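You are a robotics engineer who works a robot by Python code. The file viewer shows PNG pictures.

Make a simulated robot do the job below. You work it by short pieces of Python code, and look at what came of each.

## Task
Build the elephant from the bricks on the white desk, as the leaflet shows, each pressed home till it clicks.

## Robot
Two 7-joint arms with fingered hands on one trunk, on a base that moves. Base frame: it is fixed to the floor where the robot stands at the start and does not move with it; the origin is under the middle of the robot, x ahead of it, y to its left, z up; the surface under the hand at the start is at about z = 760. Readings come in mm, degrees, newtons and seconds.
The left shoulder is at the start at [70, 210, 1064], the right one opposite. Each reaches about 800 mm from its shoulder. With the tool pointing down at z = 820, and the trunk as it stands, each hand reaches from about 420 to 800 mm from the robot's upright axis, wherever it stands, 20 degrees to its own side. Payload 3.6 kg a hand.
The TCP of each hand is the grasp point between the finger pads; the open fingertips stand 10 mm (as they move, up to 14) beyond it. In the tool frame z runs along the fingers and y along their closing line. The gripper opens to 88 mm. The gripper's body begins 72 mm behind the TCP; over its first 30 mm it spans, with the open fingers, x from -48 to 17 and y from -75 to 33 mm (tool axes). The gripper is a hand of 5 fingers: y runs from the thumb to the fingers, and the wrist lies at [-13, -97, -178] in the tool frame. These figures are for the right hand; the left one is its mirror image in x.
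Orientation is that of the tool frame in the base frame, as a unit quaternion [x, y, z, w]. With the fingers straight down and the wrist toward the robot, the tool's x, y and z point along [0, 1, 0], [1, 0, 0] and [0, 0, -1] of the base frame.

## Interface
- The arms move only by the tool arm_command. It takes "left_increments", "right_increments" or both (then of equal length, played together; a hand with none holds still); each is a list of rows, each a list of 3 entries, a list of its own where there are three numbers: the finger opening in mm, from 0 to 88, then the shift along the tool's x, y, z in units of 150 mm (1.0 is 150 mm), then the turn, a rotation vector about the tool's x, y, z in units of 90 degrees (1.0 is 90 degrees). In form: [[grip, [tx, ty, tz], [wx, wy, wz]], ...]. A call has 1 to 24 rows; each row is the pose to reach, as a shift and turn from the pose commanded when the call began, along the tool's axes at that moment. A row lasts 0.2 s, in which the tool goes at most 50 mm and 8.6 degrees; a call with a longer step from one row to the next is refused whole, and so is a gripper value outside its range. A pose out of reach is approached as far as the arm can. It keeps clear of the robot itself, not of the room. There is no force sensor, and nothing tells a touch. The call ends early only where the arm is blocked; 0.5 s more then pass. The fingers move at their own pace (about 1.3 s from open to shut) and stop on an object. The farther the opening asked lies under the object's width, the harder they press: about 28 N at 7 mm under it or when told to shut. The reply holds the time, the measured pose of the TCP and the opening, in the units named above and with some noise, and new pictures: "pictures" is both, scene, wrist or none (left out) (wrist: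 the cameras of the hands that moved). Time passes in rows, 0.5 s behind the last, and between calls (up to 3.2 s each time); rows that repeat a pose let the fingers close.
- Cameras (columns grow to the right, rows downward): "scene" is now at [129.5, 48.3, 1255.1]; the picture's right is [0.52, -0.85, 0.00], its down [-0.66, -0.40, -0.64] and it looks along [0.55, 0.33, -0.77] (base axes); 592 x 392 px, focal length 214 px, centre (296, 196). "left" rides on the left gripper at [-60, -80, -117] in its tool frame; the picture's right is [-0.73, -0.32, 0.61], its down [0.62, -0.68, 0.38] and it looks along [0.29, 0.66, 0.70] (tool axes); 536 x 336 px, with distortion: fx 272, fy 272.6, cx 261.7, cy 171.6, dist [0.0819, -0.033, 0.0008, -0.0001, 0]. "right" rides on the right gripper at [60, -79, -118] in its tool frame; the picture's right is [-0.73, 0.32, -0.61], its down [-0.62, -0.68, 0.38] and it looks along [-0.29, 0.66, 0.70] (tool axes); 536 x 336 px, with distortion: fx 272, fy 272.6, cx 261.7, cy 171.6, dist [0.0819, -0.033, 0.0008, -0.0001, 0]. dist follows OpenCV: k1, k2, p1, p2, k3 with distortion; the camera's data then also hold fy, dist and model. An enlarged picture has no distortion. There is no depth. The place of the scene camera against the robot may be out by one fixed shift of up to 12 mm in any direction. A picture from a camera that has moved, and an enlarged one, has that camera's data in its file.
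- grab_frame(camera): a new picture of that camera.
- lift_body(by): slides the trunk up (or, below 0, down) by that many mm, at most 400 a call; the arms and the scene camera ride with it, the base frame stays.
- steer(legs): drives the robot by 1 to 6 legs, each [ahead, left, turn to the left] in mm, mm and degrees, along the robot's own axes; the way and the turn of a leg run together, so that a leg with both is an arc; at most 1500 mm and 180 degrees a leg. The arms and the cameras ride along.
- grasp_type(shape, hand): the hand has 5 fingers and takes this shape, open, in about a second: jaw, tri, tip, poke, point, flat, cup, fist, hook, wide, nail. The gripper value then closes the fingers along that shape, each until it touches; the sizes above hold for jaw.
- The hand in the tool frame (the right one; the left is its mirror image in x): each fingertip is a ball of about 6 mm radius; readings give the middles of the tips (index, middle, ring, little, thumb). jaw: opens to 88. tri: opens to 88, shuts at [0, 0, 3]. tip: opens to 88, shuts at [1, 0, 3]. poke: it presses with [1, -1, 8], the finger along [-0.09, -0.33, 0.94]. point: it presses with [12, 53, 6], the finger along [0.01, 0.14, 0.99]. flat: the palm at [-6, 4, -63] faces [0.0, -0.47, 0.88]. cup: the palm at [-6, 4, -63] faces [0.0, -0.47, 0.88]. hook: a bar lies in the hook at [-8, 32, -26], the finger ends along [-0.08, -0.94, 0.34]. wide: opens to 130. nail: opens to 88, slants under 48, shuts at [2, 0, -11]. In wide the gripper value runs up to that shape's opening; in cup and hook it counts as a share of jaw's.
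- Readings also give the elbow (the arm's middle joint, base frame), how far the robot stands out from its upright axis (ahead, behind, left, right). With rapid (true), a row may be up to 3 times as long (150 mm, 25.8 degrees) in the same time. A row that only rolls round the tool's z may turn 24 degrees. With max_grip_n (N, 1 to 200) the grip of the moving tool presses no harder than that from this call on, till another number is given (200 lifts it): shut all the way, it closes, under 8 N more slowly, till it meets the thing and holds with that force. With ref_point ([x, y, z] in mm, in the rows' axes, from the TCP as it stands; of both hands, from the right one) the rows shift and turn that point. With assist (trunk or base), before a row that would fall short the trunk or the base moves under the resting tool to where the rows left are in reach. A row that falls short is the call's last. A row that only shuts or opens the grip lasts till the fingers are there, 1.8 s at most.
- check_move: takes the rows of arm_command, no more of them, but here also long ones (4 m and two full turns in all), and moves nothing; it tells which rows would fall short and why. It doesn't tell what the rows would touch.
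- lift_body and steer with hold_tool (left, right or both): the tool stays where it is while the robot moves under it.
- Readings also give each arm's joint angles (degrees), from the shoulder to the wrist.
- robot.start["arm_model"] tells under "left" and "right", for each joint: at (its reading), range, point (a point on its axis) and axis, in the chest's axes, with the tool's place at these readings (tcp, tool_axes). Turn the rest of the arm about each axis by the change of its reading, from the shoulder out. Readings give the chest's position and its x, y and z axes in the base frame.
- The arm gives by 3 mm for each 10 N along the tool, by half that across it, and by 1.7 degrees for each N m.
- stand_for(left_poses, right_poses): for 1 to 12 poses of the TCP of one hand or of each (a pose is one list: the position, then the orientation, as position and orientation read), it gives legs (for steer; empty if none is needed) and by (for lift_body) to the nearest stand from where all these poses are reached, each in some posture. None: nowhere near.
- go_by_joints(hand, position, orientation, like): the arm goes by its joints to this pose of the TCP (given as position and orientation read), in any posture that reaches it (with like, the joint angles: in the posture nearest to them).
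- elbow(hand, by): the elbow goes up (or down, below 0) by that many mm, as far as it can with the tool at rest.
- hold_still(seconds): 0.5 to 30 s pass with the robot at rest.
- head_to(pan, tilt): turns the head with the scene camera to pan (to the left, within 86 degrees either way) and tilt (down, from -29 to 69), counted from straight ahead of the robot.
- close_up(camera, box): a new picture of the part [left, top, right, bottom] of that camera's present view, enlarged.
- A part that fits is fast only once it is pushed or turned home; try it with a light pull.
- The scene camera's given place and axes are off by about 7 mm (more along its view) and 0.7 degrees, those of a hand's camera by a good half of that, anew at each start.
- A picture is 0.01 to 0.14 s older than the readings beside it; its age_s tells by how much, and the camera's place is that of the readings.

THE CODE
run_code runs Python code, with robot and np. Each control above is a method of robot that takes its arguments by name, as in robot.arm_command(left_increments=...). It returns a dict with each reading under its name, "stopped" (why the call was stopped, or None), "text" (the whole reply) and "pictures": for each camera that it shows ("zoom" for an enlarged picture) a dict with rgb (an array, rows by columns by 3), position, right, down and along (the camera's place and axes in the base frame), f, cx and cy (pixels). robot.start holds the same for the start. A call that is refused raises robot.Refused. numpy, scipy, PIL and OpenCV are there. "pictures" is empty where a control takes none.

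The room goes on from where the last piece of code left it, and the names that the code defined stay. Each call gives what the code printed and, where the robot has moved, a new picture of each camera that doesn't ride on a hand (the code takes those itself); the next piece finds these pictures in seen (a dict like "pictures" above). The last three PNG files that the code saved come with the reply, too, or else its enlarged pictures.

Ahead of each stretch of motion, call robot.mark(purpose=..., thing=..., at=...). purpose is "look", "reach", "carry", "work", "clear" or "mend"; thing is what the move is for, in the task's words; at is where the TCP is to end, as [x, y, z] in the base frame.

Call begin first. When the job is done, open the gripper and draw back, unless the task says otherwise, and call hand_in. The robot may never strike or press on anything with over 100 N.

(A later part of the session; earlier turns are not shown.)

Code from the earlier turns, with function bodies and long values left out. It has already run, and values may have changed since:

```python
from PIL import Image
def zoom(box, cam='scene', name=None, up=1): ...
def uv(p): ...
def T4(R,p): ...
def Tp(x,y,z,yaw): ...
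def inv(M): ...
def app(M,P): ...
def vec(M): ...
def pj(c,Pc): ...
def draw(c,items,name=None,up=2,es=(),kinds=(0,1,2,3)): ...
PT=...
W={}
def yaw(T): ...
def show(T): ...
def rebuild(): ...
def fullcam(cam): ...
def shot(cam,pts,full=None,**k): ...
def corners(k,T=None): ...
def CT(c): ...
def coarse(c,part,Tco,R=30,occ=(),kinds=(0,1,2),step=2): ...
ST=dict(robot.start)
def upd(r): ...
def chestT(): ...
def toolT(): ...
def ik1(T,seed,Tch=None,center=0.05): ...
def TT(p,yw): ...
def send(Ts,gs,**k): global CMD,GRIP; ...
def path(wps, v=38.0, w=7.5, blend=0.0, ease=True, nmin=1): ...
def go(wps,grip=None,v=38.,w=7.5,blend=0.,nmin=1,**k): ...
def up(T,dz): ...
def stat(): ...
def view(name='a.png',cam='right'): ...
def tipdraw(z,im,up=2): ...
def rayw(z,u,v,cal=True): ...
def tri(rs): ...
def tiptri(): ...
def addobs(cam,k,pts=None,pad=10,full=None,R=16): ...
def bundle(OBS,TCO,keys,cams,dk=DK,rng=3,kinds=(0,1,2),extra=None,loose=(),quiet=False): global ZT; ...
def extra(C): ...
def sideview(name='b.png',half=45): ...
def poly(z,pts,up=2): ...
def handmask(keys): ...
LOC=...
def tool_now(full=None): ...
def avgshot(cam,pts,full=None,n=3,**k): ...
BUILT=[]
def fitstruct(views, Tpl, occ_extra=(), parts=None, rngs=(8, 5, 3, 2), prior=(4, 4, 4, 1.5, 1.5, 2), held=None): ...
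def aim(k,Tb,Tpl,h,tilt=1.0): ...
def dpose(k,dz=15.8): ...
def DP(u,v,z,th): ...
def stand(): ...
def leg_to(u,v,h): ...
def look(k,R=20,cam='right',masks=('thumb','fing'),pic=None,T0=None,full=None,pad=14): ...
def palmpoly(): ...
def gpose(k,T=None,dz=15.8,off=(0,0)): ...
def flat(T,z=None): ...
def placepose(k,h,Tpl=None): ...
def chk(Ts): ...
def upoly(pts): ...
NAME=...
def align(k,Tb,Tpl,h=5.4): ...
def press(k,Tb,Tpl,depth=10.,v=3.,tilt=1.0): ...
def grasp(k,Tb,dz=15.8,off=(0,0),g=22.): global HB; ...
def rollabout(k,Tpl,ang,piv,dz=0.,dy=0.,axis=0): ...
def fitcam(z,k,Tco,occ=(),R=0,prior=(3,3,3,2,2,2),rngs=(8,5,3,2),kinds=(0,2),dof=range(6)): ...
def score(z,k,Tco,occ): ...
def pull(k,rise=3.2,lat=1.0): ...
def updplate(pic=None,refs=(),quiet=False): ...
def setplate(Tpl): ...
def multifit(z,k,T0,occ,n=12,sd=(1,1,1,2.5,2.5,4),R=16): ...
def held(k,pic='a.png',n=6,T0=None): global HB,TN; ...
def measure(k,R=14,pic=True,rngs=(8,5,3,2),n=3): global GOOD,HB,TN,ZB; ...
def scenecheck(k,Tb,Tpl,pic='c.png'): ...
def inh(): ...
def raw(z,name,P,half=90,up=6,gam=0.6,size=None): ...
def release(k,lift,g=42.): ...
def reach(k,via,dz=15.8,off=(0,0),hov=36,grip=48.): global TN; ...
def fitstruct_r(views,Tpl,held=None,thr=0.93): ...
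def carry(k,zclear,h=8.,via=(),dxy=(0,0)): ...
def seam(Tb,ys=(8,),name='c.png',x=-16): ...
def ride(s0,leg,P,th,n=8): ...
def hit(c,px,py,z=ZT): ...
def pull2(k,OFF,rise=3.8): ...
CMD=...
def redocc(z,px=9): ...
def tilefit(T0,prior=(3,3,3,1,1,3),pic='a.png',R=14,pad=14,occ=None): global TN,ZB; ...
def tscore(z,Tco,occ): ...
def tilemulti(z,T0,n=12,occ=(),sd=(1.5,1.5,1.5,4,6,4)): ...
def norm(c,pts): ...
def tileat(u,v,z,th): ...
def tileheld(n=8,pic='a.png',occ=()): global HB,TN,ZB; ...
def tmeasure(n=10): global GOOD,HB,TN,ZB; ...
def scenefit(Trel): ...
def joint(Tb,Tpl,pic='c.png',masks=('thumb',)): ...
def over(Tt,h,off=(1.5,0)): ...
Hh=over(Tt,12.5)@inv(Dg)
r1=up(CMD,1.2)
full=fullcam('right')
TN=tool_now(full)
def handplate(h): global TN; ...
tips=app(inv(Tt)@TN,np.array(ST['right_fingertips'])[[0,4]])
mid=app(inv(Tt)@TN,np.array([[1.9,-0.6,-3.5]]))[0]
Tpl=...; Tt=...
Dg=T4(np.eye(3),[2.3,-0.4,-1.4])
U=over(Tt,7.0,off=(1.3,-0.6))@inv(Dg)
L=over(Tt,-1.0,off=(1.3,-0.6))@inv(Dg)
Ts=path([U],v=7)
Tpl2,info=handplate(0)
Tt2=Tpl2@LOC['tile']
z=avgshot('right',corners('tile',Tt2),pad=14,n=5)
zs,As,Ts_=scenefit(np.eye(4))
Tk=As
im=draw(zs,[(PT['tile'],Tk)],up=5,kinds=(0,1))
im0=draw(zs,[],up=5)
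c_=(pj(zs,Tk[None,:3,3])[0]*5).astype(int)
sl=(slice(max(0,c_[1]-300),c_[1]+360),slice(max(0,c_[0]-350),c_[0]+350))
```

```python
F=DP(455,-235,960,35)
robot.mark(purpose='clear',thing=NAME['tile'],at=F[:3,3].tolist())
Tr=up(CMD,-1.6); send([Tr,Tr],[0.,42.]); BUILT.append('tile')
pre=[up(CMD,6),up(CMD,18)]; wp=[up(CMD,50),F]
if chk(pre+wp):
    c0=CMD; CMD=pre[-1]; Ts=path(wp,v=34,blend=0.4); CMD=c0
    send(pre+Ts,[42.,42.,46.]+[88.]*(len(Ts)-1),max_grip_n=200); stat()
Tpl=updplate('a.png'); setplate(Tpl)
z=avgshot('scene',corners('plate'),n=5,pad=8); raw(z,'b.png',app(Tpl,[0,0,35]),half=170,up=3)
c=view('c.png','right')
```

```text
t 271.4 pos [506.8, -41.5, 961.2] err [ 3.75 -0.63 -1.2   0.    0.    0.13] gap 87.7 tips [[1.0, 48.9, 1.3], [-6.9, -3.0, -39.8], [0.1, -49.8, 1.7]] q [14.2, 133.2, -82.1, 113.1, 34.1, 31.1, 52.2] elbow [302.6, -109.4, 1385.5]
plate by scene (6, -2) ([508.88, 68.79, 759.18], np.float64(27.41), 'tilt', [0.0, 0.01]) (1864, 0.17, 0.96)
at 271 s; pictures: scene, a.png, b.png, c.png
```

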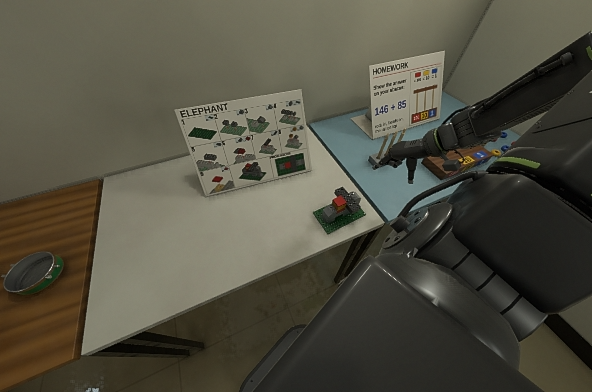

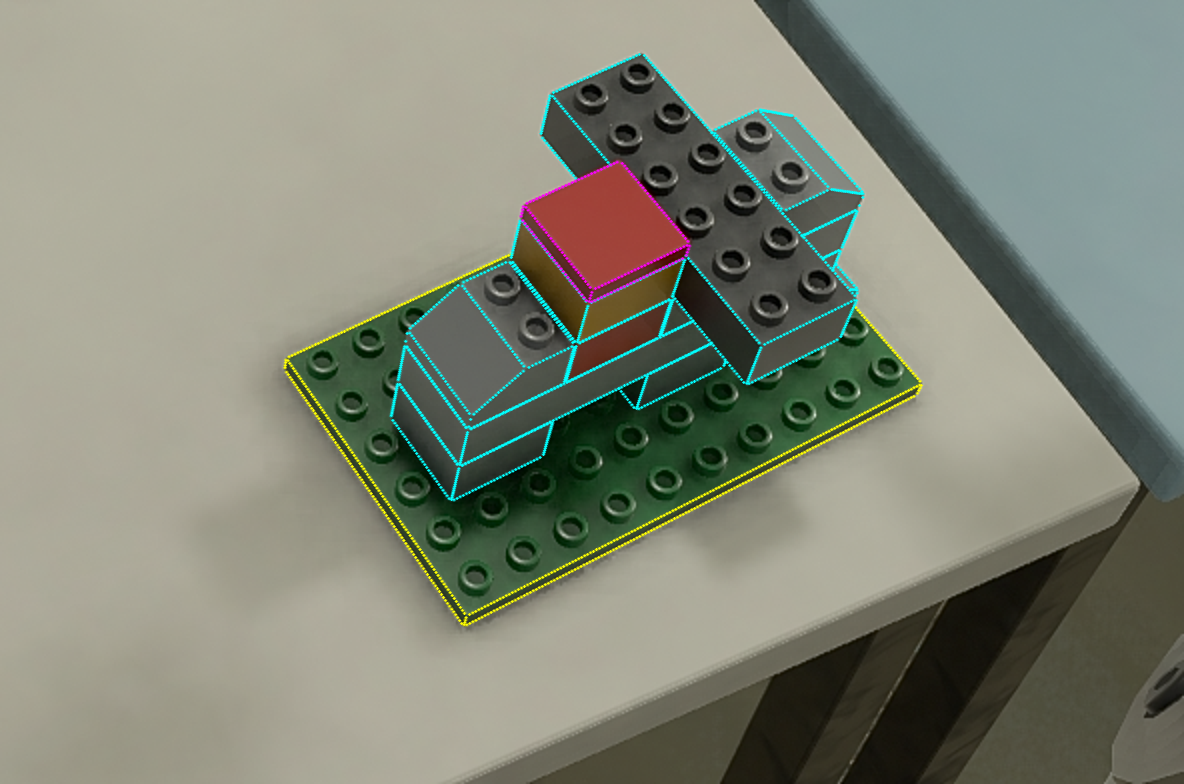

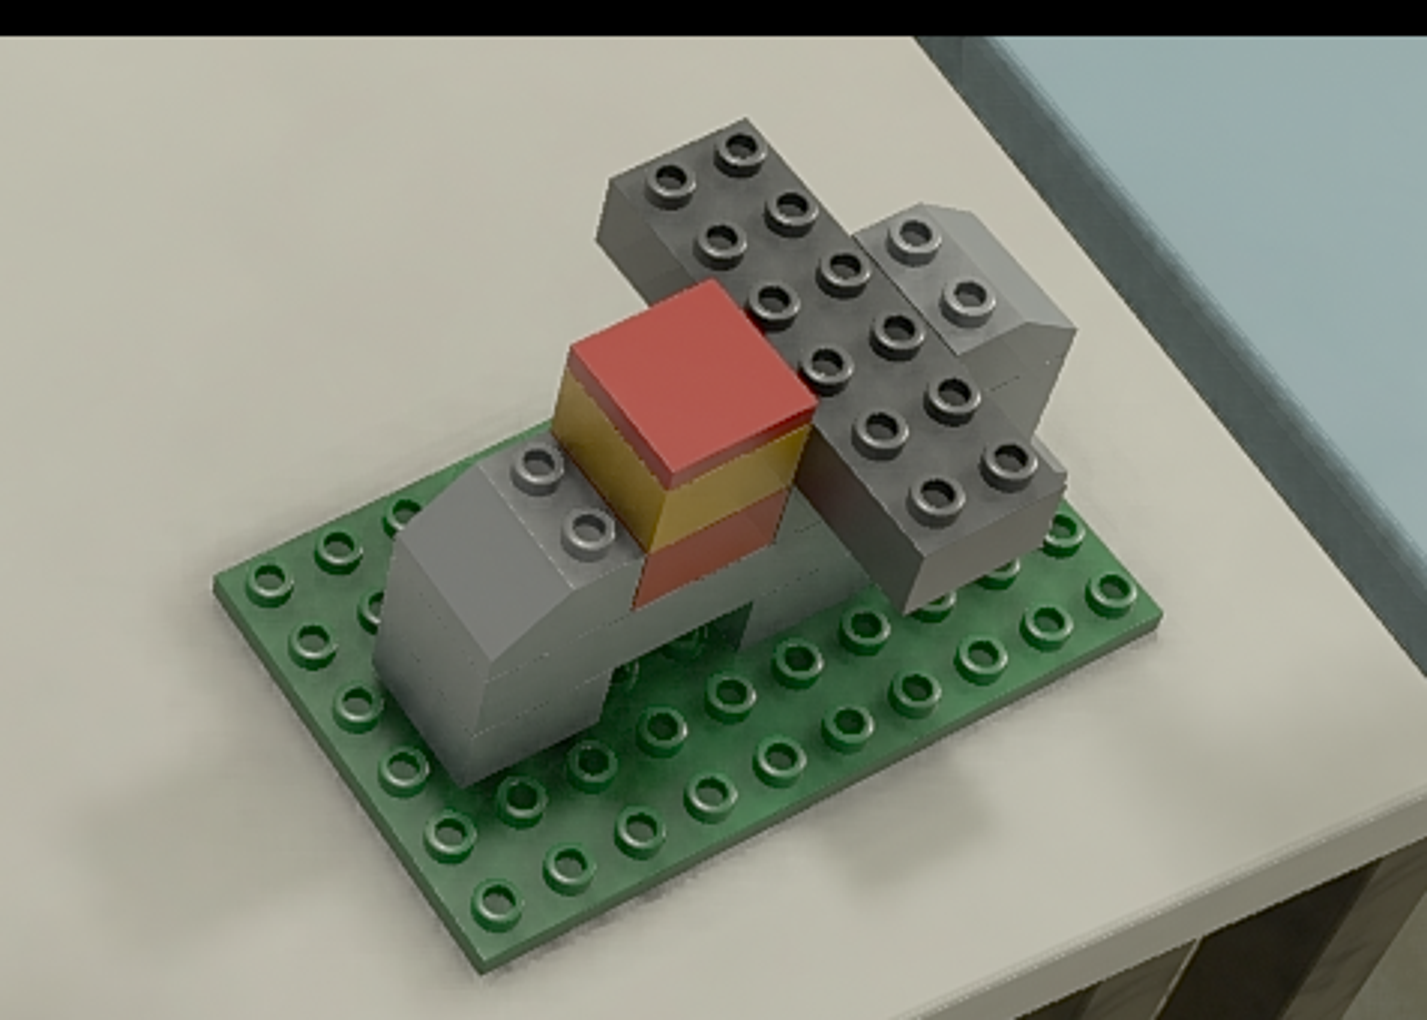

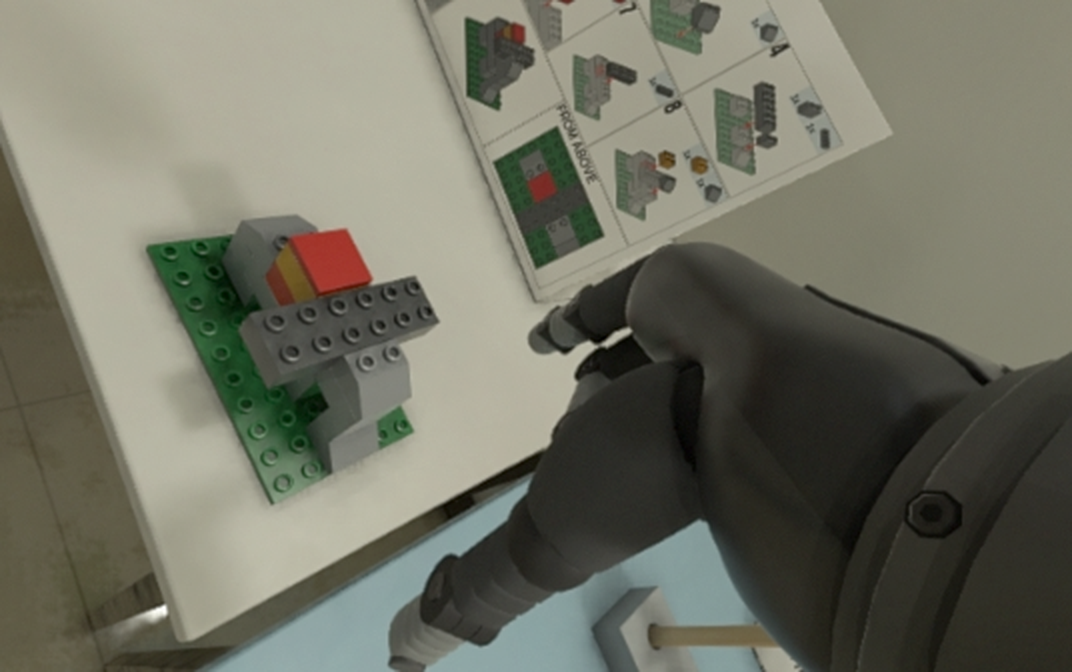

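```python
def sv(box,cam,name,n=5,up=1):
    a=np.mean([zoom(box,cam)['rgb'].astype(float) for i in range(n)],0); im=Image.fromarray((255*(a/255)**0.65).astype(np.uint8)); im.resize((im.width*up,im.height*up),Image.LANCZOS).save(name)
sv((60,95,250,260),'right','a.png',up=2)
sv((115,165,215,245),'right','b.png',up=2)
sv((228,148,314,184),'scene','c.png',up=2)
print(ST['right_finger_gap'],ST['left_finger_gap'],uv(ST['right_position']),show(W['plate']))
```

```text
87.7 88.0 [ 452. -232.  961.] ([507.08, 72.09, 759.71], np.float64(27.41), 'tilt', [0.0, 0.0])
at 271 s; pictures: a.png, b.png, c.png
```

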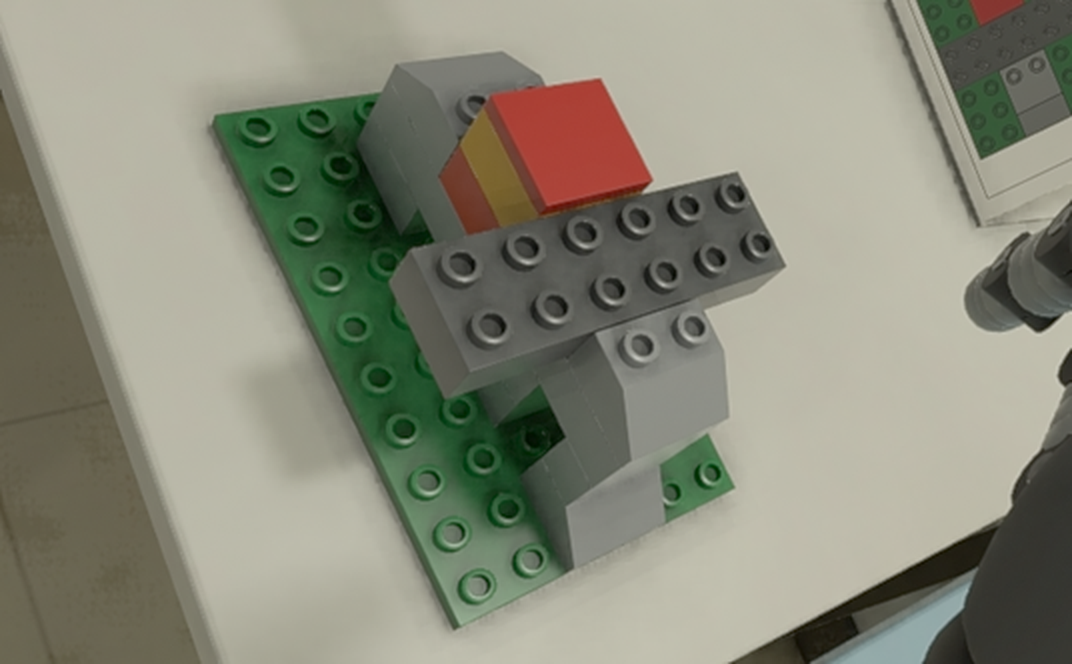

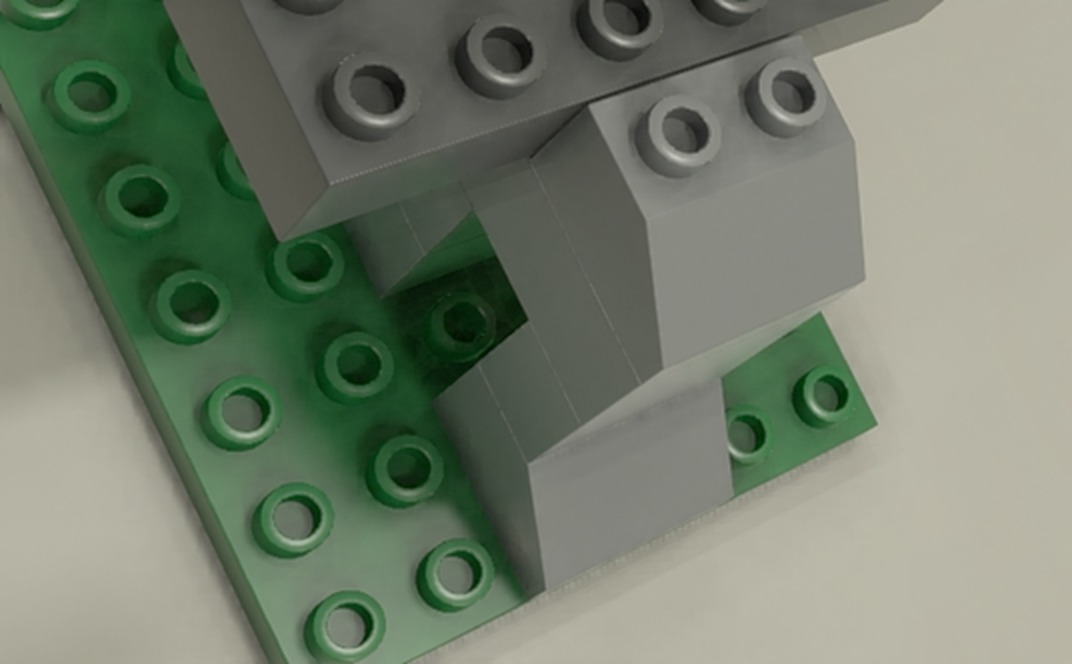

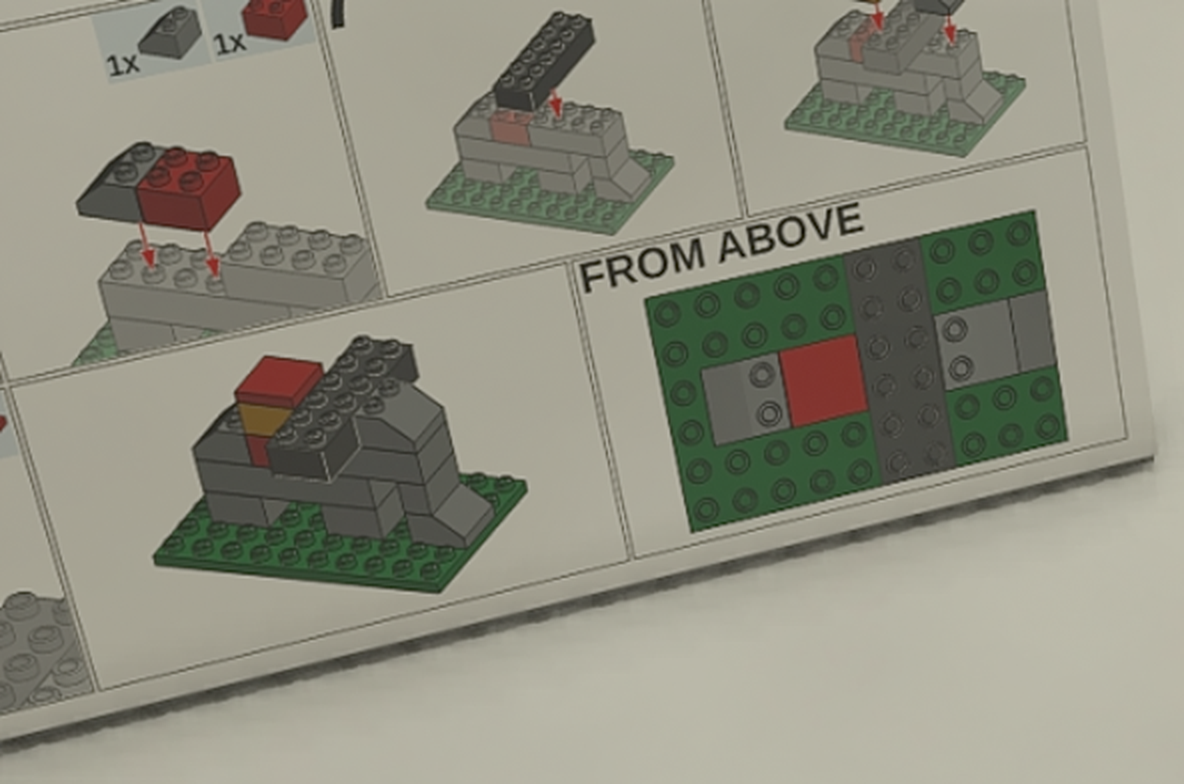

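Request:
hand_in()

```text
Handed in.
```

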